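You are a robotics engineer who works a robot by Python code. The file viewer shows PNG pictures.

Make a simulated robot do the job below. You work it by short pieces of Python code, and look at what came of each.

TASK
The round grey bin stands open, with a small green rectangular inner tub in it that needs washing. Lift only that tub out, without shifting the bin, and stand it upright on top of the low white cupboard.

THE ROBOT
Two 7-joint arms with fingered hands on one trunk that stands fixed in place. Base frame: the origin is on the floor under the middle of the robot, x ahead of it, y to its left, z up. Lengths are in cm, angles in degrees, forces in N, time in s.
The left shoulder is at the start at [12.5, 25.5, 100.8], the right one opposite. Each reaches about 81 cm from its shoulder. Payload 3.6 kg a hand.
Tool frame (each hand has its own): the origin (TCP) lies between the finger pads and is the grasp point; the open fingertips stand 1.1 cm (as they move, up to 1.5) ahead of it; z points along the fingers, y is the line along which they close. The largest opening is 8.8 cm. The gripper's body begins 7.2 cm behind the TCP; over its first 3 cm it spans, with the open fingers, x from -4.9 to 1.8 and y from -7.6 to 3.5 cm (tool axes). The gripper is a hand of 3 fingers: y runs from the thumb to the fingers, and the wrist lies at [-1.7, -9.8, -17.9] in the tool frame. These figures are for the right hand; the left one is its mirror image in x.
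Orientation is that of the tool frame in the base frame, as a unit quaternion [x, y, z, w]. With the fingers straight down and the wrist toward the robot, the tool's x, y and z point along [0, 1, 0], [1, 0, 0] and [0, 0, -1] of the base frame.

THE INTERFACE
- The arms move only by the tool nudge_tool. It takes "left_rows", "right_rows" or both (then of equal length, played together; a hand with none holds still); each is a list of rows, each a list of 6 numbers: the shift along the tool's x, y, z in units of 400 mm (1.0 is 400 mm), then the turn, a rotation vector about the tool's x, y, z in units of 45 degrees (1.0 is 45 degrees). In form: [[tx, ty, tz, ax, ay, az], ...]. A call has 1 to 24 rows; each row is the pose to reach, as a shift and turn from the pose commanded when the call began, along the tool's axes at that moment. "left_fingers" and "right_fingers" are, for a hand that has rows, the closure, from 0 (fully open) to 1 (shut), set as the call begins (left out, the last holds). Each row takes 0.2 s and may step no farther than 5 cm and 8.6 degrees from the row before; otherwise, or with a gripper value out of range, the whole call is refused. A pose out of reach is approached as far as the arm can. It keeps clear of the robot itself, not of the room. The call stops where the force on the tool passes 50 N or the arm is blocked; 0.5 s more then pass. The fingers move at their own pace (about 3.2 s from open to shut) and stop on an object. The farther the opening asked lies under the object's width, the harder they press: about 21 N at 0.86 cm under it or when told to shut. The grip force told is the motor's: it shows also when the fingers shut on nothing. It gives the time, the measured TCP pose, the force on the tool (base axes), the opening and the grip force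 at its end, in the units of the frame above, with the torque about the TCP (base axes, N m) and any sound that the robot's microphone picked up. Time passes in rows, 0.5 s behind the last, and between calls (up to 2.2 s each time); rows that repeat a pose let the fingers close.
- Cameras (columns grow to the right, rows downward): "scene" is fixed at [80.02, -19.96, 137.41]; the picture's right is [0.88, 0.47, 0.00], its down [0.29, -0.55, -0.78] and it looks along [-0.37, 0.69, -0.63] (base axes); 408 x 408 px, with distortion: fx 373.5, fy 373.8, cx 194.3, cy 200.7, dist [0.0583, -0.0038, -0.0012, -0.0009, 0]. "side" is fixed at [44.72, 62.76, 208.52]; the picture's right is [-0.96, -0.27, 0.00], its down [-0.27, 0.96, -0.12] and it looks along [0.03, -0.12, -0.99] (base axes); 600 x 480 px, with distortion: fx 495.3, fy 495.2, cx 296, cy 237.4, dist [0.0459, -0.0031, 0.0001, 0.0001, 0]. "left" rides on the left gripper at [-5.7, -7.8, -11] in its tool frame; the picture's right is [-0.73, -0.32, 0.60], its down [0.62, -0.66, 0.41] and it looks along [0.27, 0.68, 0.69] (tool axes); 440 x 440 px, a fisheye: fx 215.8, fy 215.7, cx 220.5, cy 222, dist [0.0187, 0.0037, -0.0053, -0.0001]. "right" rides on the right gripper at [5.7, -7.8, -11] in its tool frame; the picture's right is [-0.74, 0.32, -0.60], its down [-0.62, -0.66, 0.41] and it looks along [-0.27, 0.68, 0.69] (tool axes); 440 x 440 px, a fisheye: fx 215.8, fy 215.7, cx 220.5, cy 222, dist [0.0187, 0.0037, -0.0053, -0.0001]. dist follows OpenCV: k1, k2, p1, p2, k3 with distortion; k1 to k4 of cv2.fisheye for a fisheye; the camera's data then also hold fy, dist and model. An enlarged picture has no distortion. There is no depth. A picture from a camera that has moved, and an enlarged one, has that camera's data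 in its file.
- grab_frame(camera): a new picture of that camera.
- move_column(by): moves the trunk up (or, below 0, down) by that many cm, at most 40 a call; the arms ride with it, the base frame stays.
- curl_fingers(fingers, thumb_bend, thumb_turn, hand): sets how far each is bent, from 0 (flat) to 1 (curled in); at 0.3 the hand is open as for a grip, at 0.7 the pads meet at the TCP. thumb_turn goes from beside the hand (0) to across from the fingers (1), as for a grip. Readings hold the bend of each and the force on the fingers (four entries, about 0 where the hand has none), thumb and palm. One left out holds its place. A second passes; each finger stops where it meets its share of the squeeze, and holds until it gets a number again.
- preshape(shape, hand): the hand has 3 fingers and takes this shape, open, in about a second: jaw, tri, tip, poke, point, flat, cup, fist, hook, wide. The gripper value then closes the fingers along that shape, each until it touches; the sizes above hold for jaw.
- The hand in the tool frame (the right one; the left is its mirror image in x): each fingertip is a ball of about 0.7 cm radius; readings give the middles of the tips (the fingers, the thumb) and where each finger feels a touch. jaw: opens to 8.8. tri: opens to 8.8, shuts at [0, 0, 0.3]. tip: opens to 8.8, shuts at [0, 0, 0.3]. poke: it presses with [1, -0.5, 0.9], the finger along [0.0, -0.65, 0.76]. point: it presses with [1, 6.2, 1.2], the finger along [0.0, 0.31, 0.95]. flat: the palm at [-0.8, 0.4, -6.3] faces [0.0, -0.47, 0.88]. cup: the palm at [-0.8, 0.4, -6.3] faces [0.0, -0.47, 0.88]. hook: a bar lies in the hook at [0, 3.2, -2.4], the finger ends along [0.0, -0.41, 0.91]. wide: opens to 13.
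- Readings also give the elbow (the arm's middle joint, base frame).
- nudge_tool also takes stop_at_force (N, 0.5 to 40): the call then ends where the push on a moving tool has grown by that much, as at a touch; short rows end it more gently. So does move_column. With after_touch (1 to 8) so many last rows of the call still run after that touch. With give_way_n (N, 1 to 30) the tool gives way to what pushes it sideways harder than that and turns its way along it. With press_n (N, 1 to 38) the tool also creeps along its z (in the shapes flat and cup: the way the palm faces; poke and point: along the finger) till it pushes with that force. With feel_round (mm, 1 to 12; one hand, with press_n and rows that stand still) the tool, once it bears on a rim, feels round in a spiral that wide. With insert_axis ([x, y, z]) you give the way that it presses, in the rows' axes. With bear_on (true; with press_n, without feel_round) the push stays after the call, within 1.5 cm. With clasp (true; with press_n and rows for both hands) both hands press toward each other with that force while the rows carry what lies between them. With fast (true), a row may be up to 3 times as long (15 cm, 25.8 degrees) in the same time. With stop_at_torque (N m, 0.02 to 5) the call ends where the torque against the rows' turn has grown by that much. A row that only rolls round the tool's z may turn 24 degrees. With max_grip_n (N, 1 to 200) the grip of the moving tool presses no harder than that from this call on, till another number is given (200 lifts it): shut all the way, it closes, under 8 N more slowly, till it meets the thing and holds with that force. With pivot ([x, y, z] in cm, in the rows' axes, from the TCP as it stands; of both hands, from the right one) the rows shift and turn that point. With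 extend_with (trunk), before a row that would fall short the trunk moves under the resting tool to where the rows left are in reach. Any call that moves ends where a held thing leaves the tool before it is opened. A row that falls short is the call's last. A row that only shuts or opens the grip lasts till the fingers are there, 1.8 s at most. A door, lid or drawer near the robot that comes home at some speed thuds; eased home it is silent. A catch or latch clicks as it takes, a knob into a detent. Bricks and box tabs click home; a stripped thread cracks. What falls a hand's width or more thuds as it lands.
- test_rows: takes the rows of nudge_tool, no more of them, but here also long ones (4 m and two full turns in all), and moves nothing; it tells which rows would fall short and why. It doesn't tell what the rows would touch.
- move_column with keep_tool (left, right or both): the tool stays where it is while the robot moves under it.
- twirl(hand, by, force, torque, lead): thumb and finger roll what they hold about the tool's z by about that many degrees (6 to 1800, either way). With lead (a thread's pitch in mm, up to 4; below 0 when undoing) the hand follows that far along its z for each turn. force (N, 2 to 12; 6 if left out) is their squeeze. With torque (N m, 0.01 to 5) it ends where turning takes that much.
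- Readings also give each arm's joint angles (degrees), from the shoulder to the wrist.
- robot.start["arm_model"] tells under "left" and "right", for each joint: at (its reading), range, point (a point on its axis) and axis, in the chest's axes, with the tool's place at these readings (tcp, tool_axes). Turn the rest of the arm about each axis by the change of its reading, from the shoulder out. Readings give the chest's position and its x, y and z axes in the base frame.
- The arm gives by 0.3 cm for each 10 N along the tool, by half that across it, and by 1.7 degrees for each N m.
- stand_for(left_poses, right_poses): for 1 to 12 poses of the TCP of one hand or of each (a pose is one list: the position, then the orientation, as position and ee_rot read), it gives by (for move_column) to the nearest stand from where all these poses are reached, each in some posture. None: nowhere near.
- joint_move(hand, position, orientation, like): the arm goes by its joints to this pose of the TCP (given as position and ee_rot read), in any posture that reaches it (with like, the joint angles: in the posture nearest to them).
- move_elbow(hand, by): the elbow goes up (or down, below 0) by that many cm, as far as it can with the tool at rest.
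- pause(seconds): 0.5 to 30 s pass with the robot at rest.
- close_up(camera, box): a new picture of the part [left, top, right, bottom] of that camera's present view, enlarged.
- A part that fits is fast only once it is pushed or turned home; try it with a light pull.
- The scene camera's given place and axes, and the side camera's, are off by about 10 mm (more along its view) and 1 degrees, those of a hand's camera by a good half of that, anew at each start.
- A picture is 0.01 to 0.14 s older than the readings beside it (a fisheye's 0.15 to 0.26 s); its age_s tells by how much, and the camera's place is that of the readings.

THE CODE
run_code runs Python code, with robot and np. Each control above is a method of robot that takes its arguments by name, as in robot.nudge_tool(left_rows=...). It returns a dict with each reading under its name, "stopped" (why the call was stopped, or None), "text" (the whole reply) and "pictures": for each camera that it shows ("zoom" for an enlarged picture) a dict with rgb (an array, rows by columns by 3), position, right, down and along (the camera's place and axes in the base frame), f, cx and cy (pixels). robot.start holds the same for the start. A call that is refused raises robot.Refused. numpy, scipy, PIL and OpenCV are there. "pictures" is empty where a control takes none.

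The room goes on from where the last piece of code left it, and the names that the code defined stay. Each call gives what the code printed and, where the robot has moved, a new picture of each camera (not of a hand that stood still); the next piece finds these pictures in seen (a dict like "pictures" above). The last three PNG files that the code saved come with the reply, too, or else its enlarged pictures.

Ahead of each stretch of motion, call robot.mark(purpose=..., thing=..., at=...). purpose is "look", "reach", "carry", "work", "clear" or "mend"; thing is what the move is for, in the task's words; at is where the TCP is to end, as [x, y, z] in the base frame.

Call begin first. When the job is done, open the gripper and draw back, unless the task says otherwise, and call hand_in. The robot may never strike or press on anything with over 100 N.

Request:
begin()

```text
The code runs in /workdir/runs/start0.
time_s: 0.0
left_position: [38.6, 42.33, 108.29]
left_ee_rot: [0.708, 0.707, -0.002, -0.001]
left_force: [0.1, 0.2, 0.4]
left_ft_torque: [-0.01, -0.01, 0.03]
left_width: 8.77
left_grasp_force: 0.0
left_shape: jaw
left_bend: [0.3, 0.3, 0.97]
left_finger forces: [0.1, 0.0, 0.0, 0.1, 0.0, 0.0]
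left_fingertips: [[-1.03, 5.02, 0.32], [1.01, 5.14, 0.31], [0.05, -5.13, 0.08]]
left_joint angles: [35.1, 93.5, 37.5, 119.6, 102.9, -105.2, 32.9]
left_elbow: [13.59, 56.39, 104.98]
right_position: [40.74, 7.46, 105.59]
right_ee_rot: [0.707, 0.707, -0.001, 0.0]
right_force: [-0.4, -0.2, -0.7]
right_ft_torque: [0.01, -0.02, 0.01]
right_width: 8.76
right_grasp_force: 0.2
right_shape: jaw
right_bend: [0.3, 0.3, 0.97]
right_finger forces: [0.1, 0.0, 0.1, 0.0, 0.0, 0.1]
right_fingertips: [[1.04, 5.05, 0.24], [-1.03, 5.16, 0.37], [-0.08, -5.08, 0.09]]
right_joint angles: [132.3, -3.8, -66.7, 101.6, 83.5, -115.4, 101.8]
right_elbow: [39.7, -20.99, 115.28]
trunk travel left (down, up): [-15.4, 60.3]
chest position: [10.98, 0.23, 101.15]
chest axes: [[0.9604, -0.0004, -0.2788], [0.0, 1.0, -0.0016], [0.2788, 0.0015, 0.9604]]
at 0 s; pictures: scene, right, left, side
```

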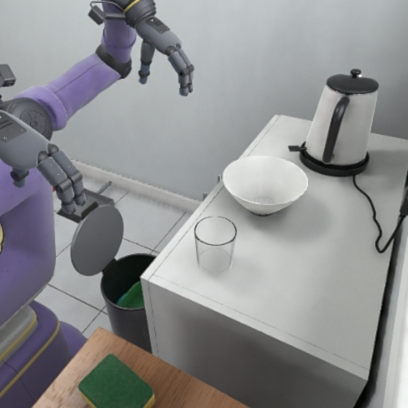

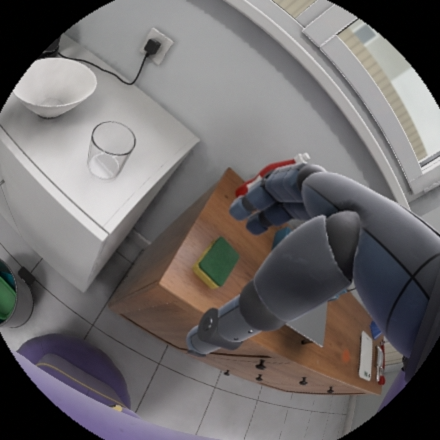

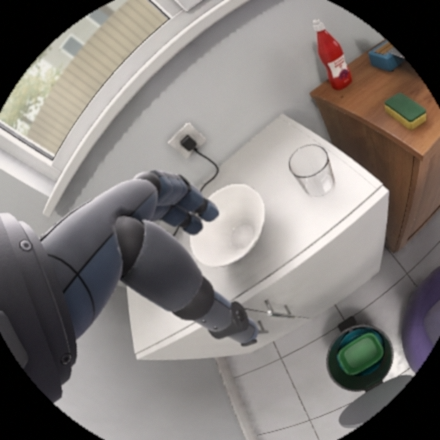

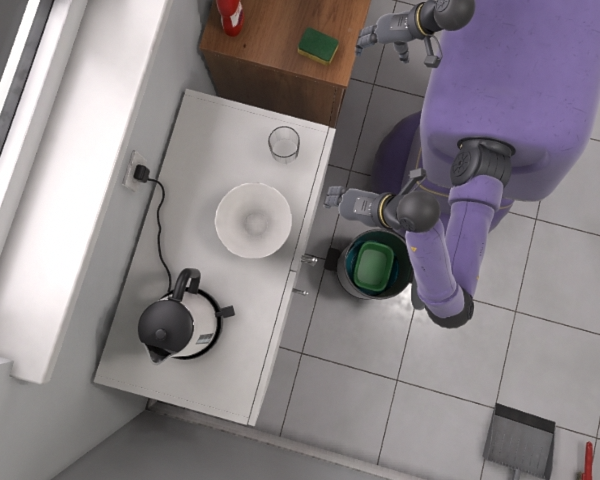

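```python
from PIL import Image
import cv2, json
S=robot.start
print(S.keys())
for k,v in S['pictures'].items():
    print(k,{a:(b if a!='rgb' else b.shape) for a,b in v.items()})
print(S['arm_model'])
z1=robot.close_up(camera='side',box=[320,215,430,315])
z2=robot.close_up(camera='left',box=[310,305,420,435])
z3=robot.close_up(camera='scene',box=[50,190,190,360])
for i,z in enumerate([z1,z2,z3]):
    p=z['pictures']['zoom'];print({a:(b if a!='rgb' else b.shape) for a,b in p.items()})
```

```text
dict_keys(['stopped', 'text', 'time_s', 'left_position', 'left_ee_rot', 'left_force', 'left_ft_torque', 'left_width', 'left_grasp_force', 'left_shape', 'left_bend', 'left_finger forces', 'left_fingertips', 'left_joint angles', 'left_elbow', 'right_position', 'right_ee_rot', 'right_force', 'right_ft_torque', 'right_width', 'right_grasp_force', 'right_shape', 'right_bend', 'right_finger forces', 'right_fingertips', 'right_joint angles', 'right_elbow', 'trunk travel left (down, up)', 'chest position', 'chest axes', 'pictures', 'arm_model'])
scene {'position': array([ 80.02, -19.96, 137.41]), 'right': array([0.8829, 0.4696, 0.    ]), 'down': array([ 0.2939, -0.5526, -0.7799]), 'along': array([-0.3662,  0.6886, -0.6259]), 'f': 373.5, 'cx': 194.3, 'cy': 200.7, 'fy': 373.8, 'dist': array([ 0.0583, -0.0038, -0.0012, -0.0009,  0.    ]), 'model': 'radial', 'age_s': 0.054, 'rgb': (408, 408, 3)}
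right {'position': array([ 32.96,  13.1 , 116.45]), 'right': array([ 0.3196, -0.7341,  0.5992]), 'down': array([-0.6652, -0.6241, -0.4098]), 'along': array([ 0.6748, -0.2677, -0.6878]), 'f': 215.8, 'cx': 220.5, 'cy': 222.0, 'fy': 215.7, 'dist': array([ 0.0187,  0.0037, -0.0053, -0.0001]), 'model': 'fisheye', 'age_s': 0.208, 'rgb': (440, 440, 3)}
left {'position': array([ 30.72,  36.81, 119.23]), 'right': array([-0.3214, -0.735 , -0.5971]), 'down': array([-0.6655,  0.6239, -0.4097]), 'along': array([ 0.6737,  0.2657, -0.6897]), 'f': 215.8, 'cx': 220.5, 'cy': 222.0, 'fy': 215.7, 'dist': array([ 0.0187,  0.0037, -0.0053, -0.0001]), 'model': 'fisheye', 'age_s': 0.181, 'rgb': (440, 440, 3)}
side {'position': array([ 44.72,  62.76, 208.52]), 'right': array([-0.9633, -0.2684,  0.    ]), 'down': array([-0.2664,  0.9559, -0.1241]), 'along': array([ 0.0333, -0.1195, -0.9923]), 'f': 495.3, 'cx': 296.0, 'cy': 237.4, 'fy': 495.2, 'dist': array([ 0.0459, -0.0031,  0.0001,  0.0001,  0.    ]), 'model': 'radial', 'age_s': 0.074, 'rgb': (480, 600, 3)}
{'left': {'at': [35.15, 93.49, 37.54, 119.6, 102.89, -105.16, 32.95], 'range': [[-66.0, 170.0], [-23.0, 147.0], [-147.0, 147.0], [2.0, 144.0], [-164.0, 164.0], [-115.0, 115.0], [-172.0, 172.0]], 'point': [[1.6, 18.5, 0.05], [1.6, 25.3, 0.06], [1.26, 34.64, 0.53], [1.35, 56.33, 4.43], [4.2, 53.95, 13.36], [9.57, 43.64, 29.12], [13.98, 43.65, 25.84]], 'axis': [[0.0004, -1.0, -0.0015], [0.8155, -0.0005, 0.5787], [0.0356, -0.9981, -0.0511], [0.9549, 0.0491, -0.2928], [-0.2739, 0.5264, -0.8049], [-0.3248, -0.8384, -0.4378], [-0.8021, -0.001, 0.5972]], 'slides': [False, False, False, False, False, False, False], 'tcp': [23.99, 42.0, 14.7], 'tool_axes': [[0.0, 1.0, 0.0018], [0.9597, -0.0006, 0.2812], [0.2812, 0.0017, -0.9597]]}, 'right': {'at': [132.3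, -3.83, -66.7, 101.63, 83.46, -115.43, 101.78], 'range': [[-66.0, 170.0], [-23.0, 147.0], [-147.0, 147.0], [2.0, 144.0], [-164.0, 164.0], [-115.0, 115.0], [-172.0, 172.0]], 'point': [[1.62, -18.82, -0.01], [1.62, -25.62, -0.02], [8.5, -25.0, 6.29], [23.65, -20.88, 21.75], [21.38, -12.01, 24.84], [12.47, 5.3, 27.0], [16.89, 5.3, 23.72]], 'axis': [[0.0004, -1.0, -0.0015], [0.6757, 0.0014, -0.7371], [0.7355, 0.0662, 0.6743], [-0.601, -0.3959, 0.6943], [-0.4547, 0.8838, 0.1103], [0.5845, 0.2027, 0.7856], [0.8021, 0.0015, -0.5972]], 'slides': [False, False, False, False, False, False, False], 'tcp': [26.89, 7.0, 12.58], 'tool_axes': [[-0.0003, 1.0, 0.002], [0.9596, -0.0003, 0.2812], [0.2812, 0.0021, -0.9596]]}}
{'position': array([ 44.72,  62.76, 208.52]), 'right': array([-0.9633, -0.2684,  0.    ]), 'down': array([-0.2664,  0.9559, -0.1241]), 'along': array([ 0.0333, -0.1195, -0.9923]), 'f': 2373.2, 'cx': -77.5, 'cy': 107.4, 'age_s': 0.074, 'rgb': (479, 600, 3)}
{'position': array([ 30.72,  36.81, 119.23]), 'right': array([-0.3214, -0.735 , -0.5971]), 'down': array([-0.6655,  0.6239, -0.4097]), 'along': array([ 0.6737,  0.2657, -0.6897]), 'f': 256.4, 'cx': -110.0, 'cy': -110.0, 'age_s': 0.181, 'rgb': (440, 440, 3)}
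{'position': array([ 80.02, -19.96, 137.41]), 'right': array([0.8829, 0.4696, 0.    ]), 'down': array([ 0.2939, -0.5526, -0.7799]), 'along': array([-0.3662,  0.6886, -0.6259]), 'f': 904.3, 'cx': 382.1, 'cy': 25.9, 'age_s': 0.054, 'rgb': (408, 408, 3)}
at 0 s; pictures: 002_zoom.png, 003_zoom.png, 004_zoom.png
```

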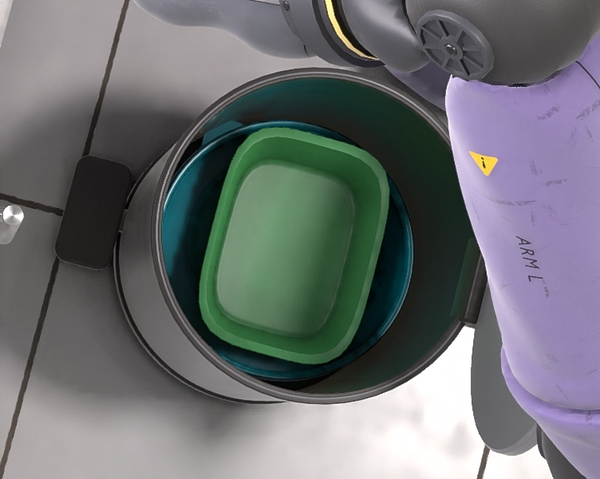

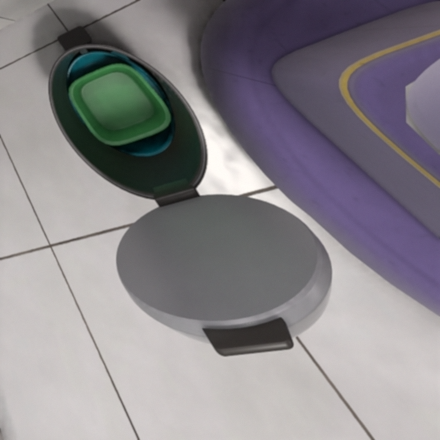

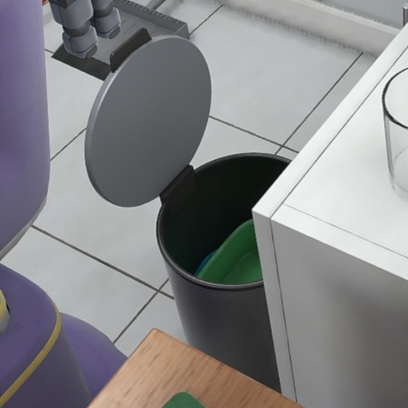

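```python
def ray(p,u,v):
    f=p['f'];fy=p.get('fy',f)
    K=np.array([[f,0,p['cx']],[0,fy,p['cy']],[0,0,1.]])
    pt=np.array([[[u,v]]],float)
    m=p.get('model')
    if m=='fisheye': x,y=cv2.fisheye.undistortPoints(pt,K,np.array(p['dist'],float)).ravel()
    elif m=='radial': x,y=cv2.undistortPoints(pt,K,np.array(p['dist'],float)).ravel()
    else: x,y=(u-p['cx'])/f,(v-p['cy'])/fy
    d=x*p['right']+y*p['down']+p['along']
    return np.array(p['position'],float),d/np.linalg.norm(d)
def proj(p,P):
    P=np.atleast_2d(np.array(P,float))-p['position']
    c=np.stack([P@p['right'],P@p['down'],P@p['along']],1)
    f=p['f'];fy=p.get('fy',f);m=p.get('model')
    if m=='fisheye':
        r=np.hypot(c[:,0],c[:,1]);th=np.arctan2(r,c[:,2]);k=p['dist']
        td=th*(1+k[0]*th**2+k[1]*th**4+k[2]*th**6+k[3]*th**8)
        x=c[:,0]/r*td;y=c[:,1]/r*td
    else:
        x=c[:,0]/c[:,2];y=c[:,1]/c[:,2]
        if m=='radial':
            k=p['dist'];r2=x*x+y*y;s=1+k[0]*r2+k[1]*r2**2+k[4]*r2**3
            x,y=x*s+2*k[2]*x*y+k[3]*(r2+2*x*x),y*s+k[2]*(r2+2*y*y)+2*k[3]*x*y
    return np.stack([x*f+p['cx'],y*fy+p['cy']],1)
def atz(p,u,v,z):
    o,d=ray(p,u,v);return o+d*(z-o[2])/d[2]
def tri(*obs):
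    A=np.zeros((3,3));b=np.zeros(3);rs=[ray(*o) for o in obs]
    for o,d in rs:
        M=np.eye(3)-np.outer(d,d);A+=M;b+=M@o
    P=np.linalg.solve(A,b)
    return P,[round(float(np.linalg.norm(np.cross(P-o,d))),2) for o,d in rs]
def zoom(cam,box):
    return robot.close_up(camera=cam,box=box)['pictures']['zoom']
def save(p,name,s=2):
    im=Image.fromarray(p['rgb'] if isinstance(p,dict) else p);im=im.resize((int(im.width*s),int(im.height*s)),Image.LANCZOS);im.save(name)
P0=S['pictures']
Zs=z1['pictures']['zoom'];Zl=z2['pictures']['zoom'];Zc=z3['pictures']['zoom']
Zs2=zoom('side',[330,224,420,304])
Zl2=zoom('left',[335,325,385,378])
Zc2=zoom('scene',[95,245,165,315])
for p in (Zs2,Zl2,Zc2): print({a:(b if a!='rgb' else b.shape) for a,b in p.items()})
save(Zs2,'a.png');save(Zl2,'b.png');save(Zc2,'c.png')
```

```text
{'position': array([ 44.72,  62.76, 208.52]), 'right': array([-0.9633, -0.2684,  0.    ]), 'down': array([-0.2664,  0.9559, -0.1241]), 'along': array([ 0.0333, -0.1195, -0.9923]), 'f': 2967.7, 'cx': -172.3, 'cy': 80.2, 'age_s': 0.074, 'rgb': (479, 600, 3)}
{'position': array([ 30.72,  36.81, 119.23]), 'right': array([-0.3214, -0.735 , -0.5971]), 'down': array([-0.6655,  0.6239, -0.4097]), 'along': array([ 0.6737,  0.2657, -0.6897]), 'f': 756.7, 'cx': -480.1, 'cy': -432.6, 'age_s': 0.181, 'rgb': (440, 440, 3)}
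{'position': array([ 80.02, -19.96, 137.41]), 'right': array([0.8829, 0.4696, 0.    ]), 'down': array([ 0.2939, -0.5526, -0.7799]), 'along': array([-0.3662,  0.6886, -0.6259]), 'f': 2189.5, 'cx': 578.8, 'cy': -258.6, 'age_s': 0.054, 'rgb': (408, 408, 3)}
at 0 s; pictures: a.png, b.png, c.png
```

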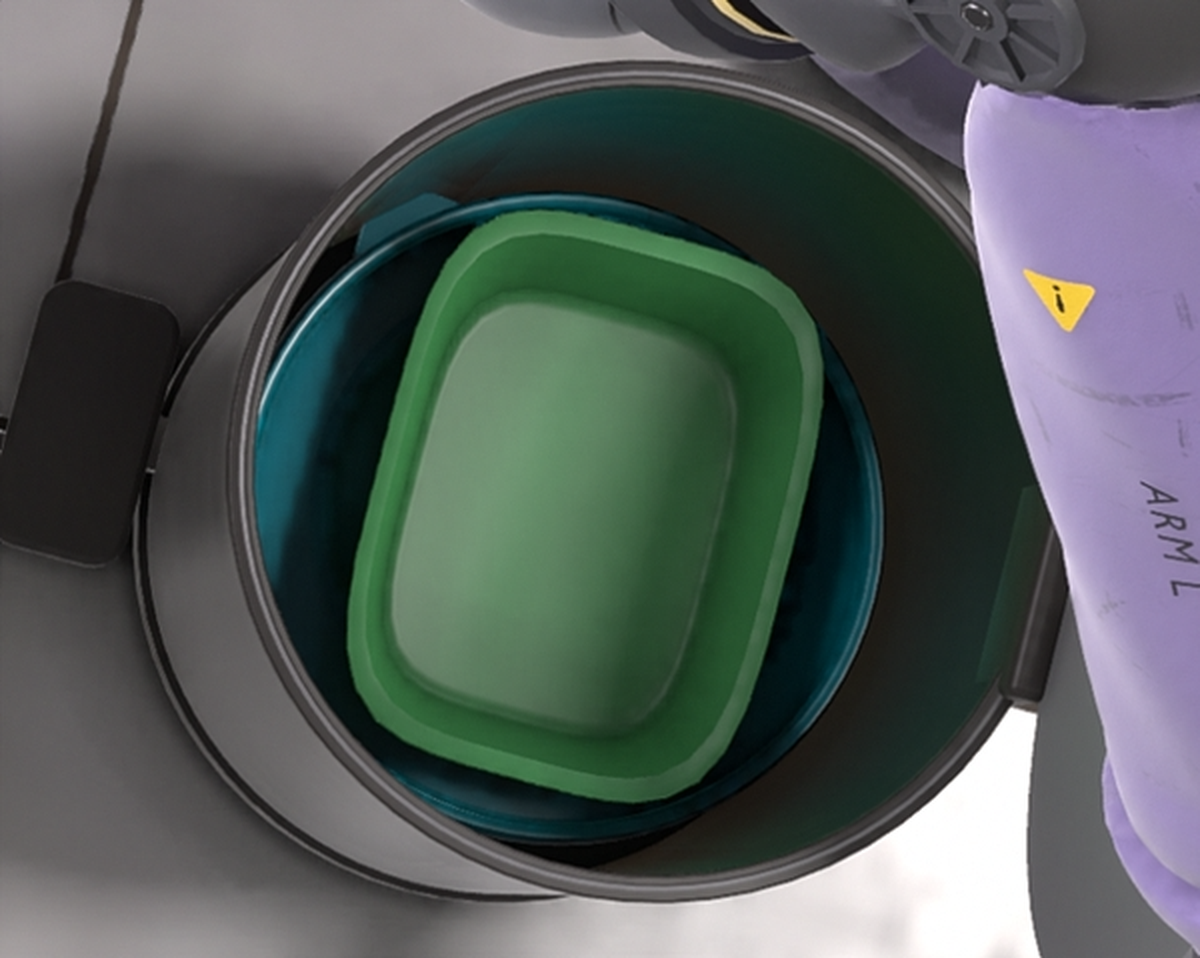

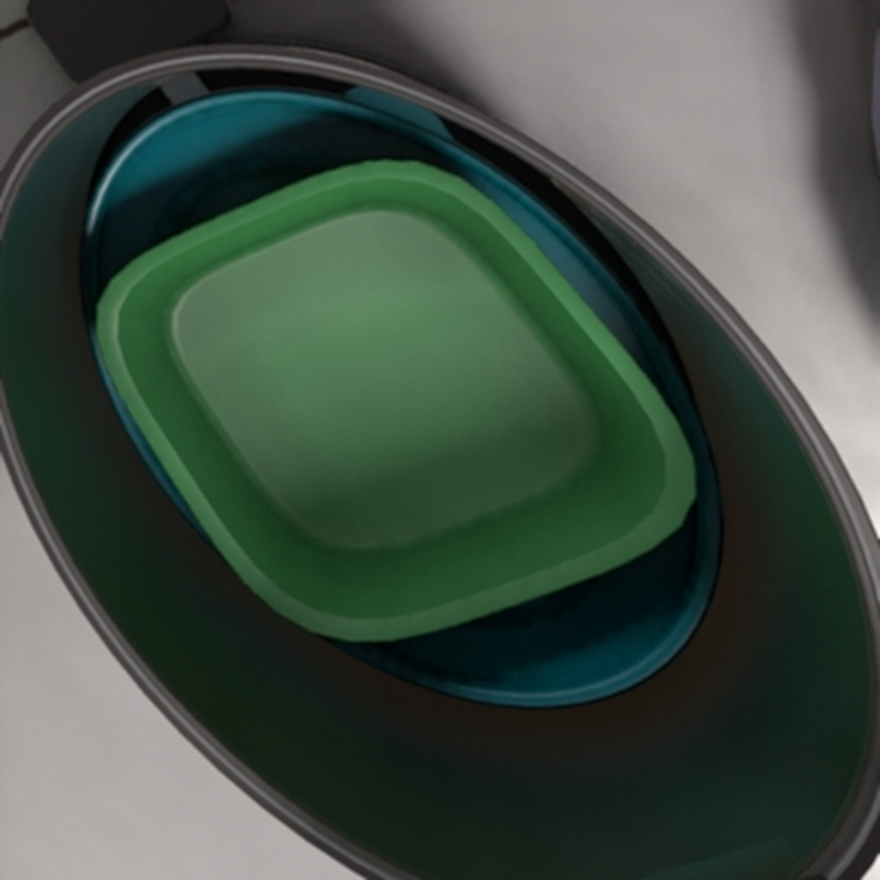

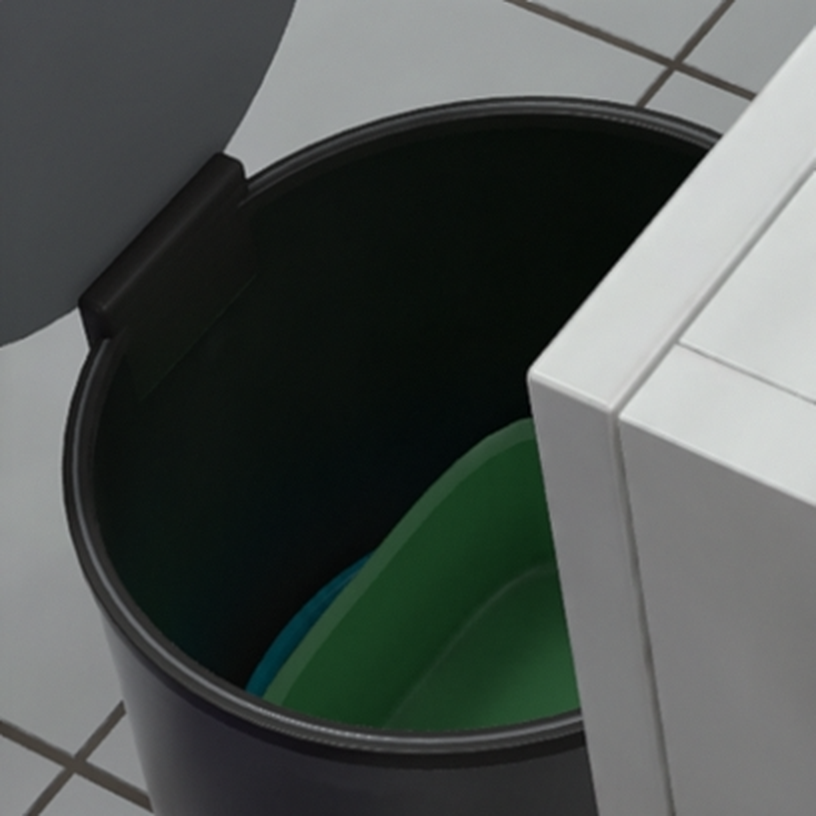

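```python
print('hinge +y end',tri((Zs2,1025/2,700/2),(Zc2,228/2,160/2)))
print('tub corners')
for a,b in [((500,217),(425,163)),((800,297),(693,500)),((690,788),(322,635)),((365,708),(100,303))]:
    print(tri((Zs2,a[0]/2,a[1]/2),(Zl2,b[0]/2,b[1]/2)))
for z in (0,20,25,30,35):
    print(z,'side',[atz(Zs2,u/2,v/2,z).round(1) for u,v in [(228,470),(650,62),(660,903)]],'scene',[atz(Zc2,u/2,v/2,z).round(1) for u,v in [(64,470),(520,98),(420,752)]])
save(P0['scene'],'a.png',3);save(P0['side'],'b.png',2.5);save(P0['left'],'c.png',3)
```

```text
hinge +y end (array([ 9.68206693, 47.45946539, 36.54496207]), [1.7, 1.7])
tub corners
(array([26.89691329, 37.70763649, 41.201192  ]), [0.09, 0.09])
(array([18.36159595, 37.94907287, 43.09712146]), [0.0, 0.0])
(array([16.21444979, 51.23998382, 30.87073029]), [0.25, 0.25])
(array([26.24982358, 51.40785639, 30.46783052]), [0.42, 0.42])
0 side [array([29.4, 42.8,  0. ]), array([18.7, 24.8,  0. ]), array([11. , 53.4,  0. ])] scene [array([-9.2, 56.6,  0. ]), array([-4.7, 81.4,  0. ]), array([10.7, 52.5,  0. ])]
20 side [array([30.8, 44.7, 20. ]), array([21.2, 28.4, 20. ]), array([14.2, 54.3, 20. ])] scene [array([ 3.8, 45.5, 20. ]), array([ 7.6, 66.7, 20. ]), array([20.8, 42. , 20. ])]
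25 side [array([31.2, 45.2, 25. ]), array([21.8, 29.3, 25. ]), array([15. , 54.5, 25. ])] scene [array([ 7. , 42.7, 25. ]), array([10.7, 63. , 25. ]), array([23.3, 39.3, 25. ])]
30 side [array([31.6, 45.7, 30. ]), array([22.4, 30.3, 30. ]), array([15.8, 54.7, 30. ])] scene [array([10.3, 39.9, 30. ]), array([13.8, 59.3, 30. ]), array([25.8, 36.7, 30. ])]
35 side [array([31.9, 46.2, 35. ]), array([23. , 31.2, 35. ]), array([16.6, 55. , 35. ])] scene [array([13.5, 37.1, 35. ]), array([16.9, 55.6, 35. ]), array([28.4, 34.1, 35. ])]
at 0 s; pictures: a.png, b.png, c.png
```

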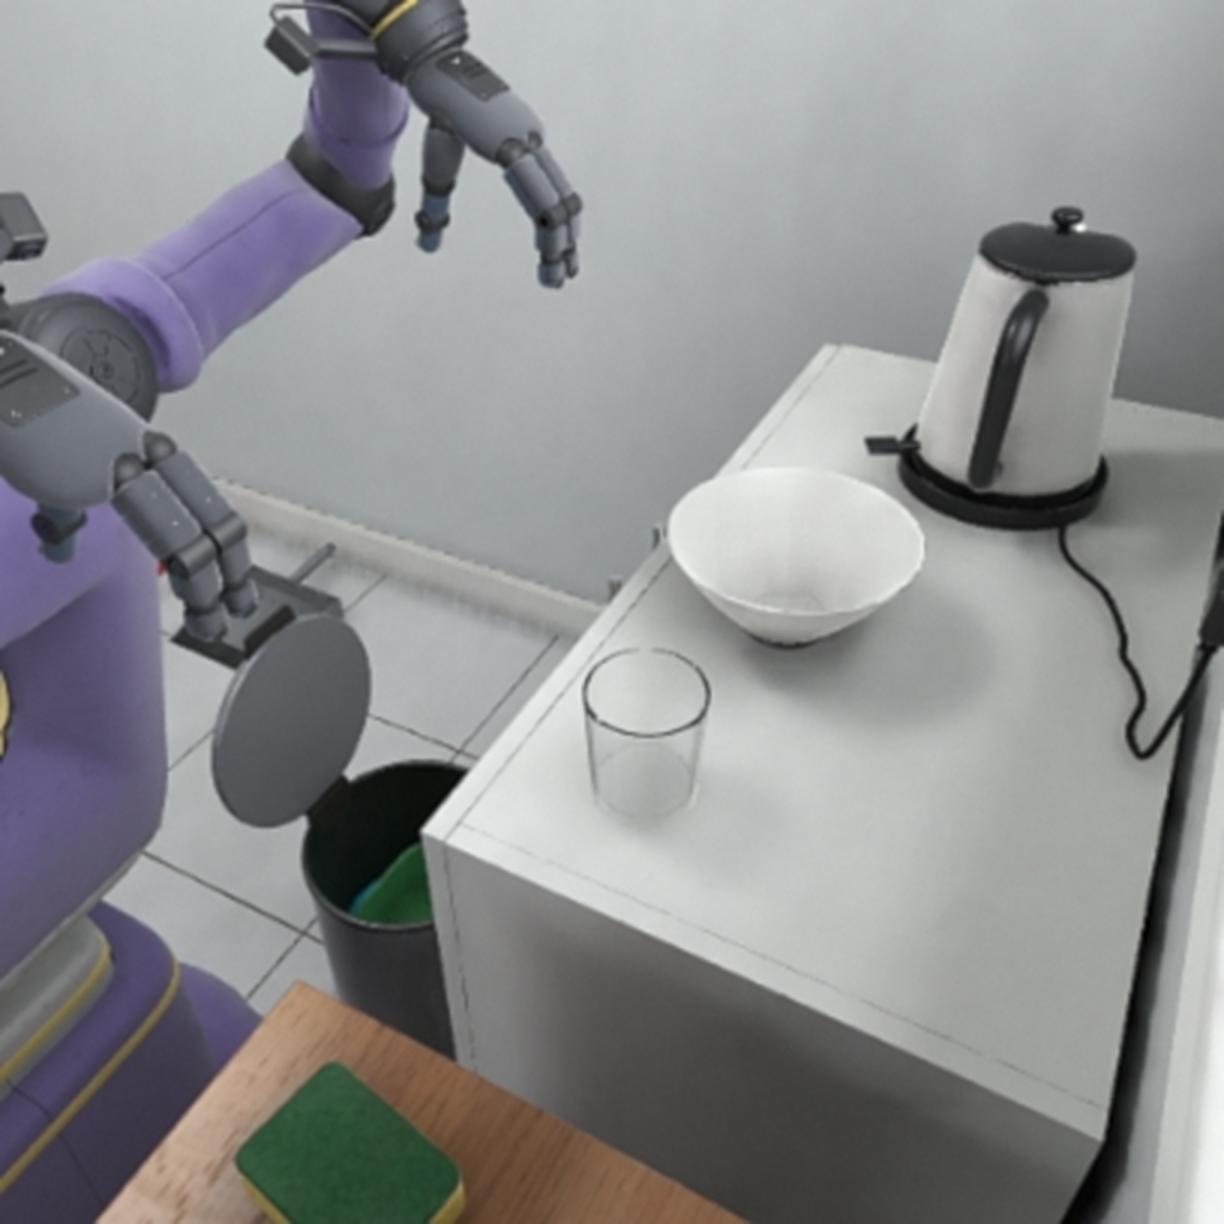

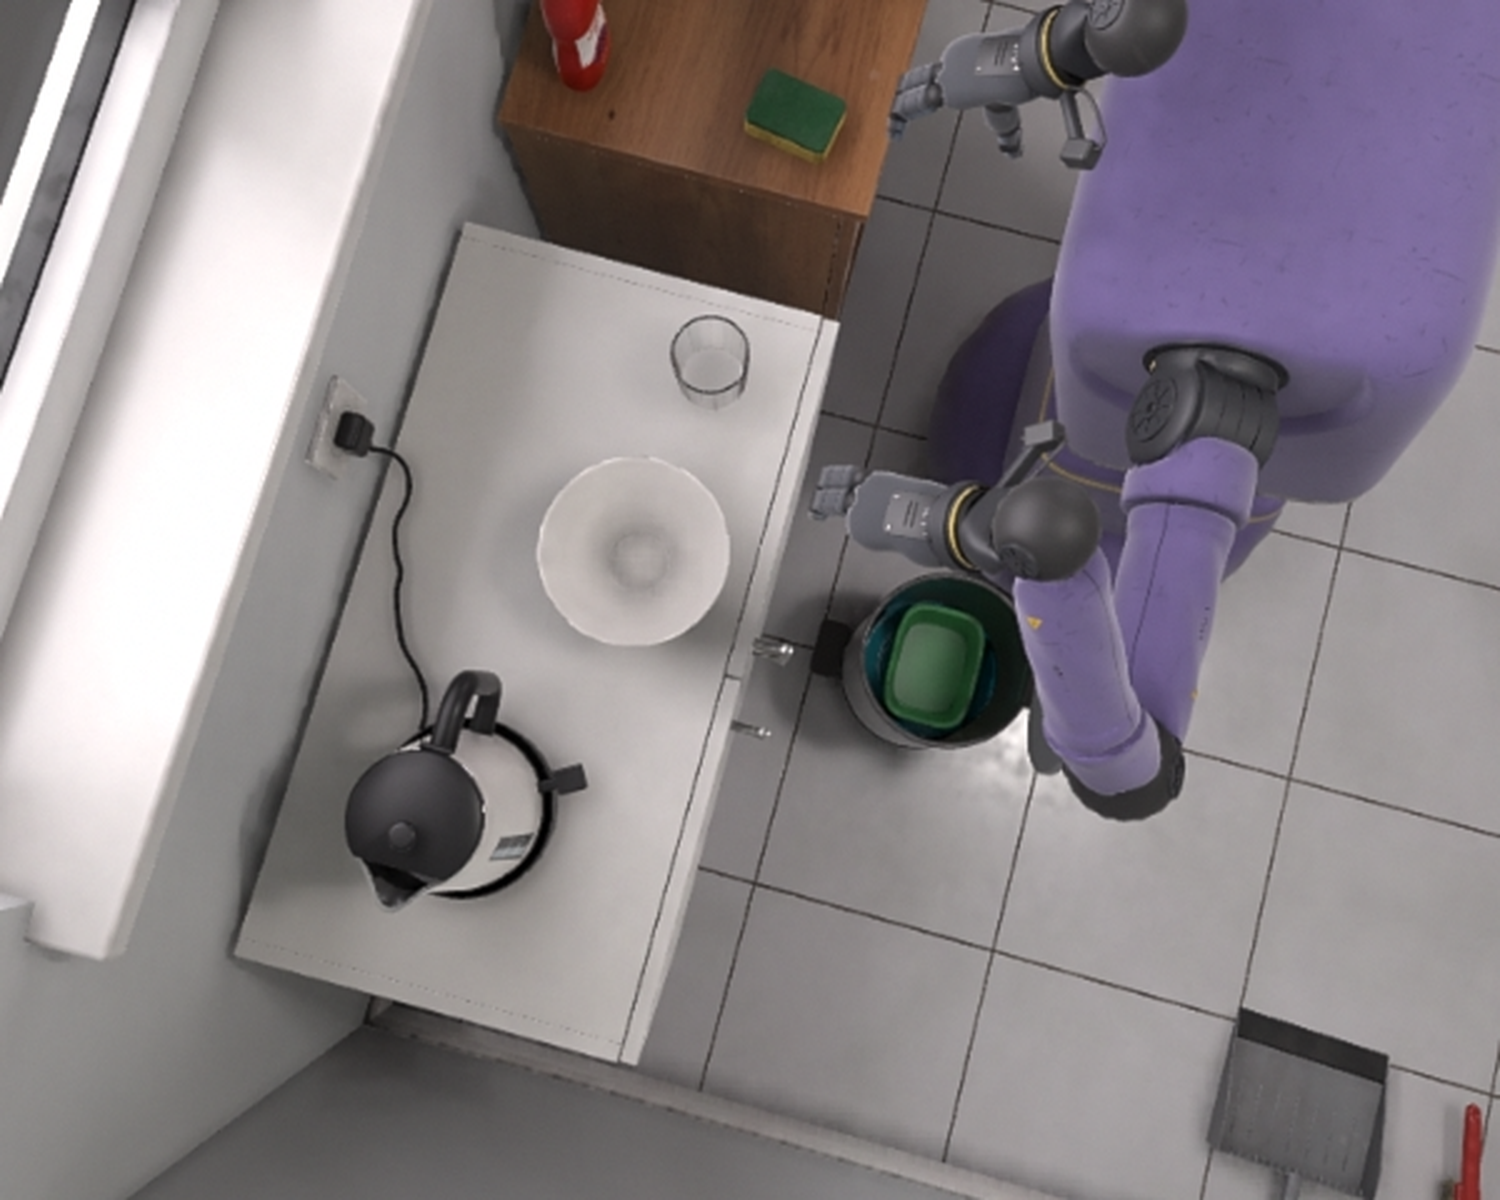

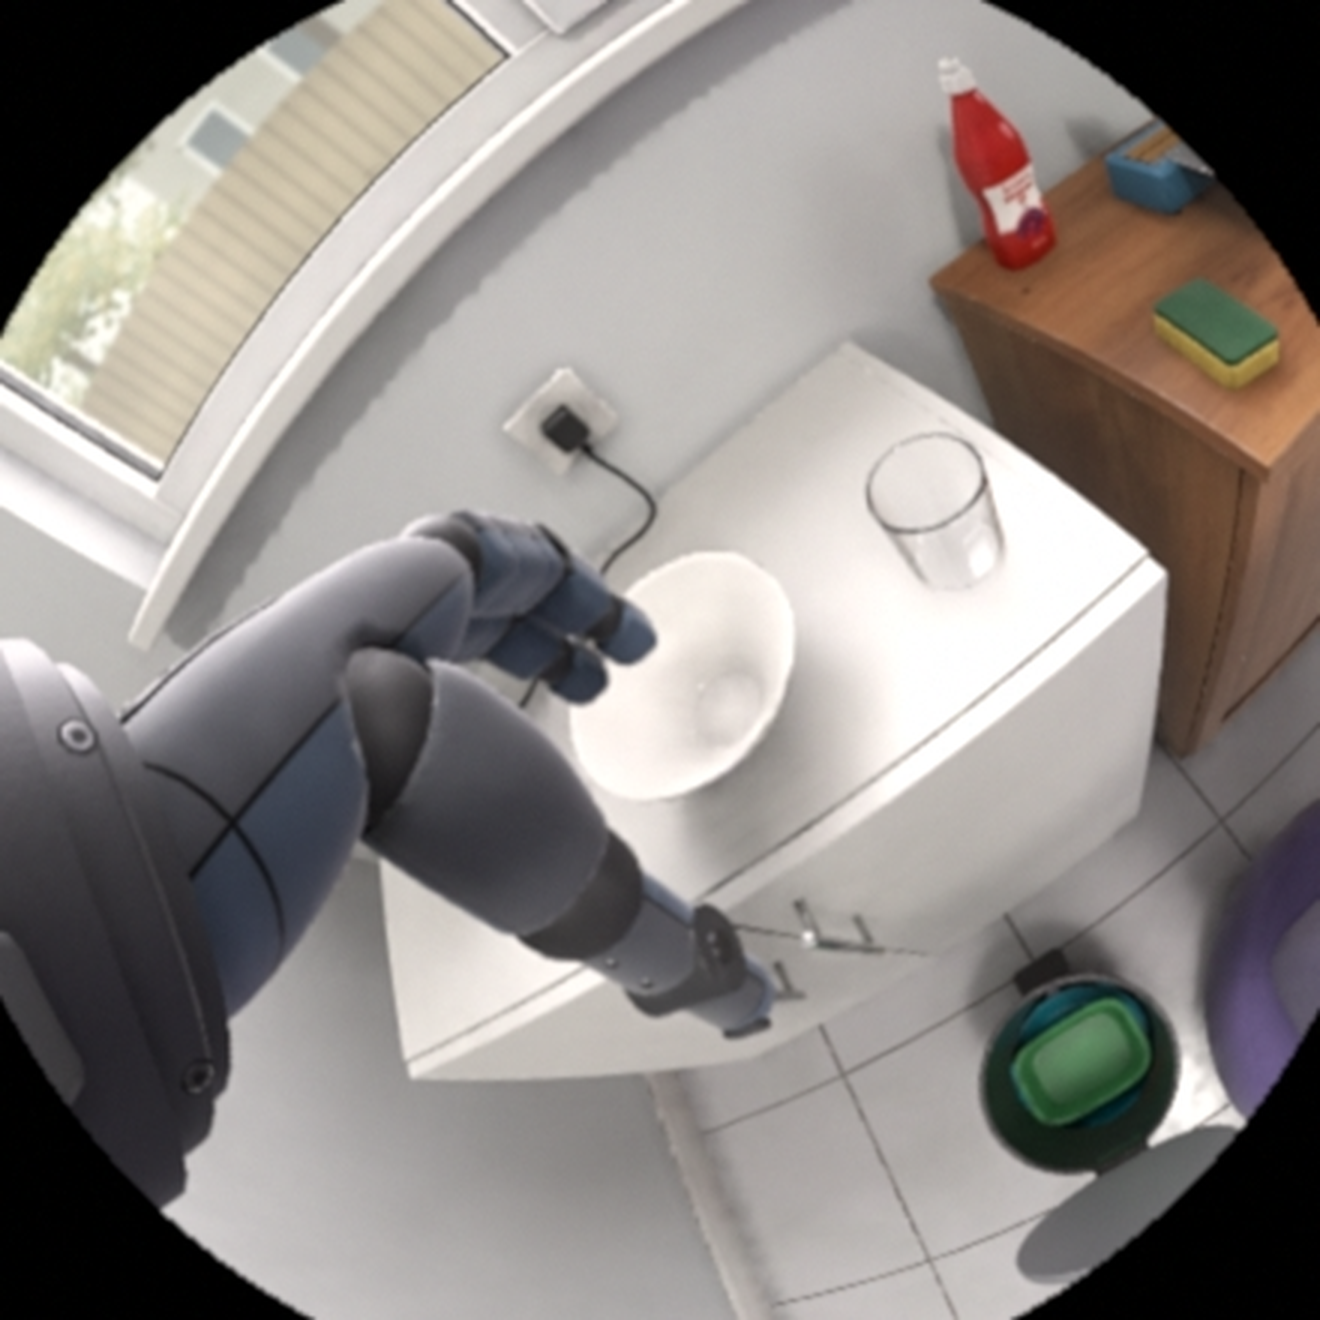

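```python
save(P0['right'],'a.png',3)
def U(u,v,s): return ((u+.5)/s-.5,(v+.5)/s-.5)
for n,(c,u,v,s) in {'s1':('side',757,883,2.5),'s2':('side',994,951,2.5),'s3':('side',1288,777,2.5),'s4':('side',1339,547,2.5),'s5':('side',875,427,2.5),'s6':('side',934,210,2.5),
 'c1':('scene',461,751,3),'c2':('scene',304,933,3),'l1':('left',843,1072,3),'l2':('left',929,1259,3),'l3':('left',1222,820,3)}.items():
    print(n,atz(P0[c],*U(u,v,s),0).round(1))
print(tri((P0['side'],*U(839,323,2.5)),(P0['scene'],*U(422,830,3)),(P0['left'],*U(1166,573,3))))
for h in ('left','right'):
    from scipy.spatial.transform import Rotation as Rot
    R=Rot.from_quat(S[h+'_ee_rot']);tp=R.apply(S[h+'_fingertips'])+S[h+'_position']
    print(h,(proj(P0['scene'],tp)*3+1).round(),(proj(P0['side'],tp)*2.5+.75).round(),(proj(P0[h],tp)*3+1).round())
```

```text
s1 [36.3 83.1  0. ]
s2 [-3.7 83.   0. ]
s3 [-43.4  42.7   0. ]
s4 [-43.4   2.8   0. ]
s5 [37.2  3.4  0. ]
s6 [ 37.3 -37.    0. ]
c1 [ 0.  86.5  0. ]
c2 [-0.3 46.2  0. ]
l1 [38.5 85.4  0. ]
l2 [-1.8 86.   0. ]
l3 [37.2  5.7  0. ]
(array([47.16420153, 17.24324322, 79.38169657]), [1.26, 0.89, 0.74])
left [[532. 274.]
 [549. 263.]
 [413. 236.]] [[823. 500.]
 [815. 524.]
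 [940. 545.]] [[637. 624.]
 [583. 668.]
 [748. 999.]]
right [[220. 586.]
 [190. 614.]
 [ 40. 535.]] [[ 896.  144.]
 [ 900.  123.]
 [1012.  161.]] [[ 693.  626.]
 [ 744.  673.]
 [ 582. 1005.]]
at 0 s; pictures: a.png
```

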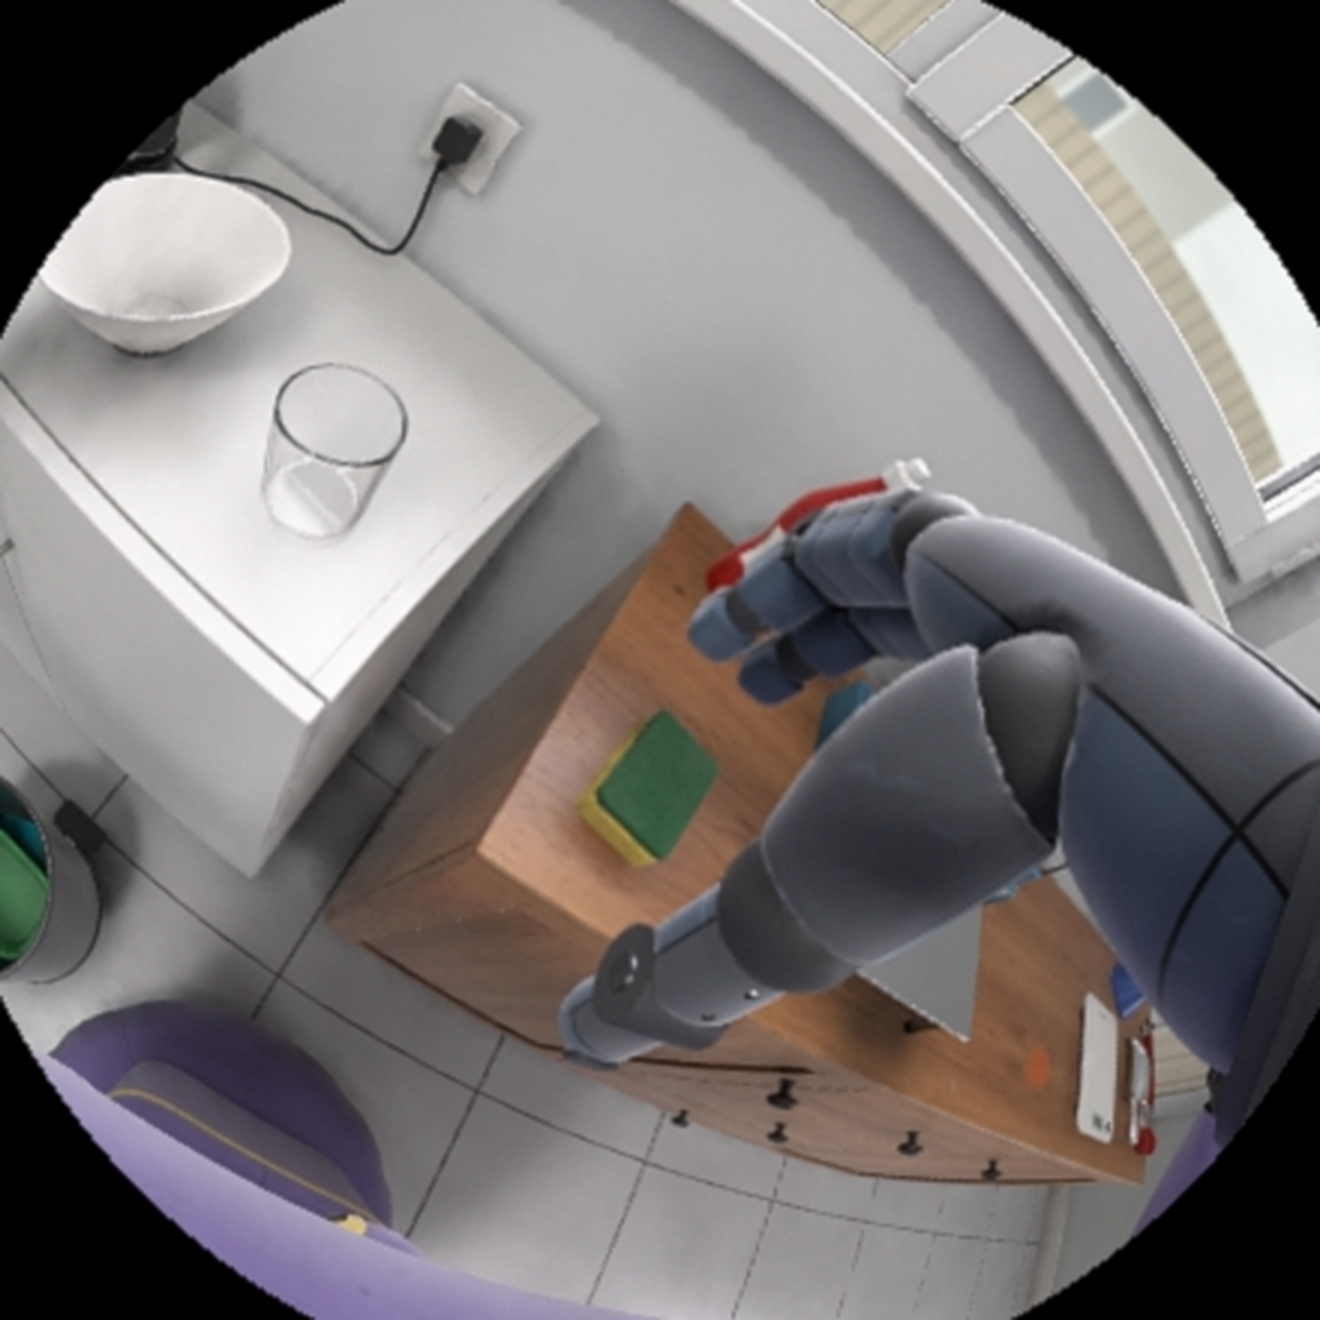

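```python
tips={h:Rot.from_quat(S[h+'_ee_rot']).apply(S[h+'_fingertips'])+S[h+'_position'] for h in ('left','right')}
def draw(p,pts,s=2,col=(255,0,0),r=3,img=None):
    im=cv2.resize(p['rgb'],None,fx=s,fy=s,interpolation=cv2.INTER_CUBIC) if img is None else img
    for q in proj(p,pts):
        q=(q+.5)*s-.5
        if np.all(np.abs(q)<1e4): cv2.circle(im,(int(round(q[0])),int(round(q[1]))),r,col,-1)
    return im
Za=zoom('scene',[125,40,205,120]);Zb=zoom('scene',[5,150,95,240]);Zd=zoom('side',[345,15,425,79])
save(draw(Za,tips['left']),'a.png',1);save(draw(Zb,tips['right']),'b.png',1);save(draw(Zd,tips['right']),'c.png',1)
```

```text
at 0 s; pictures: a.png, b.png, c.png
```

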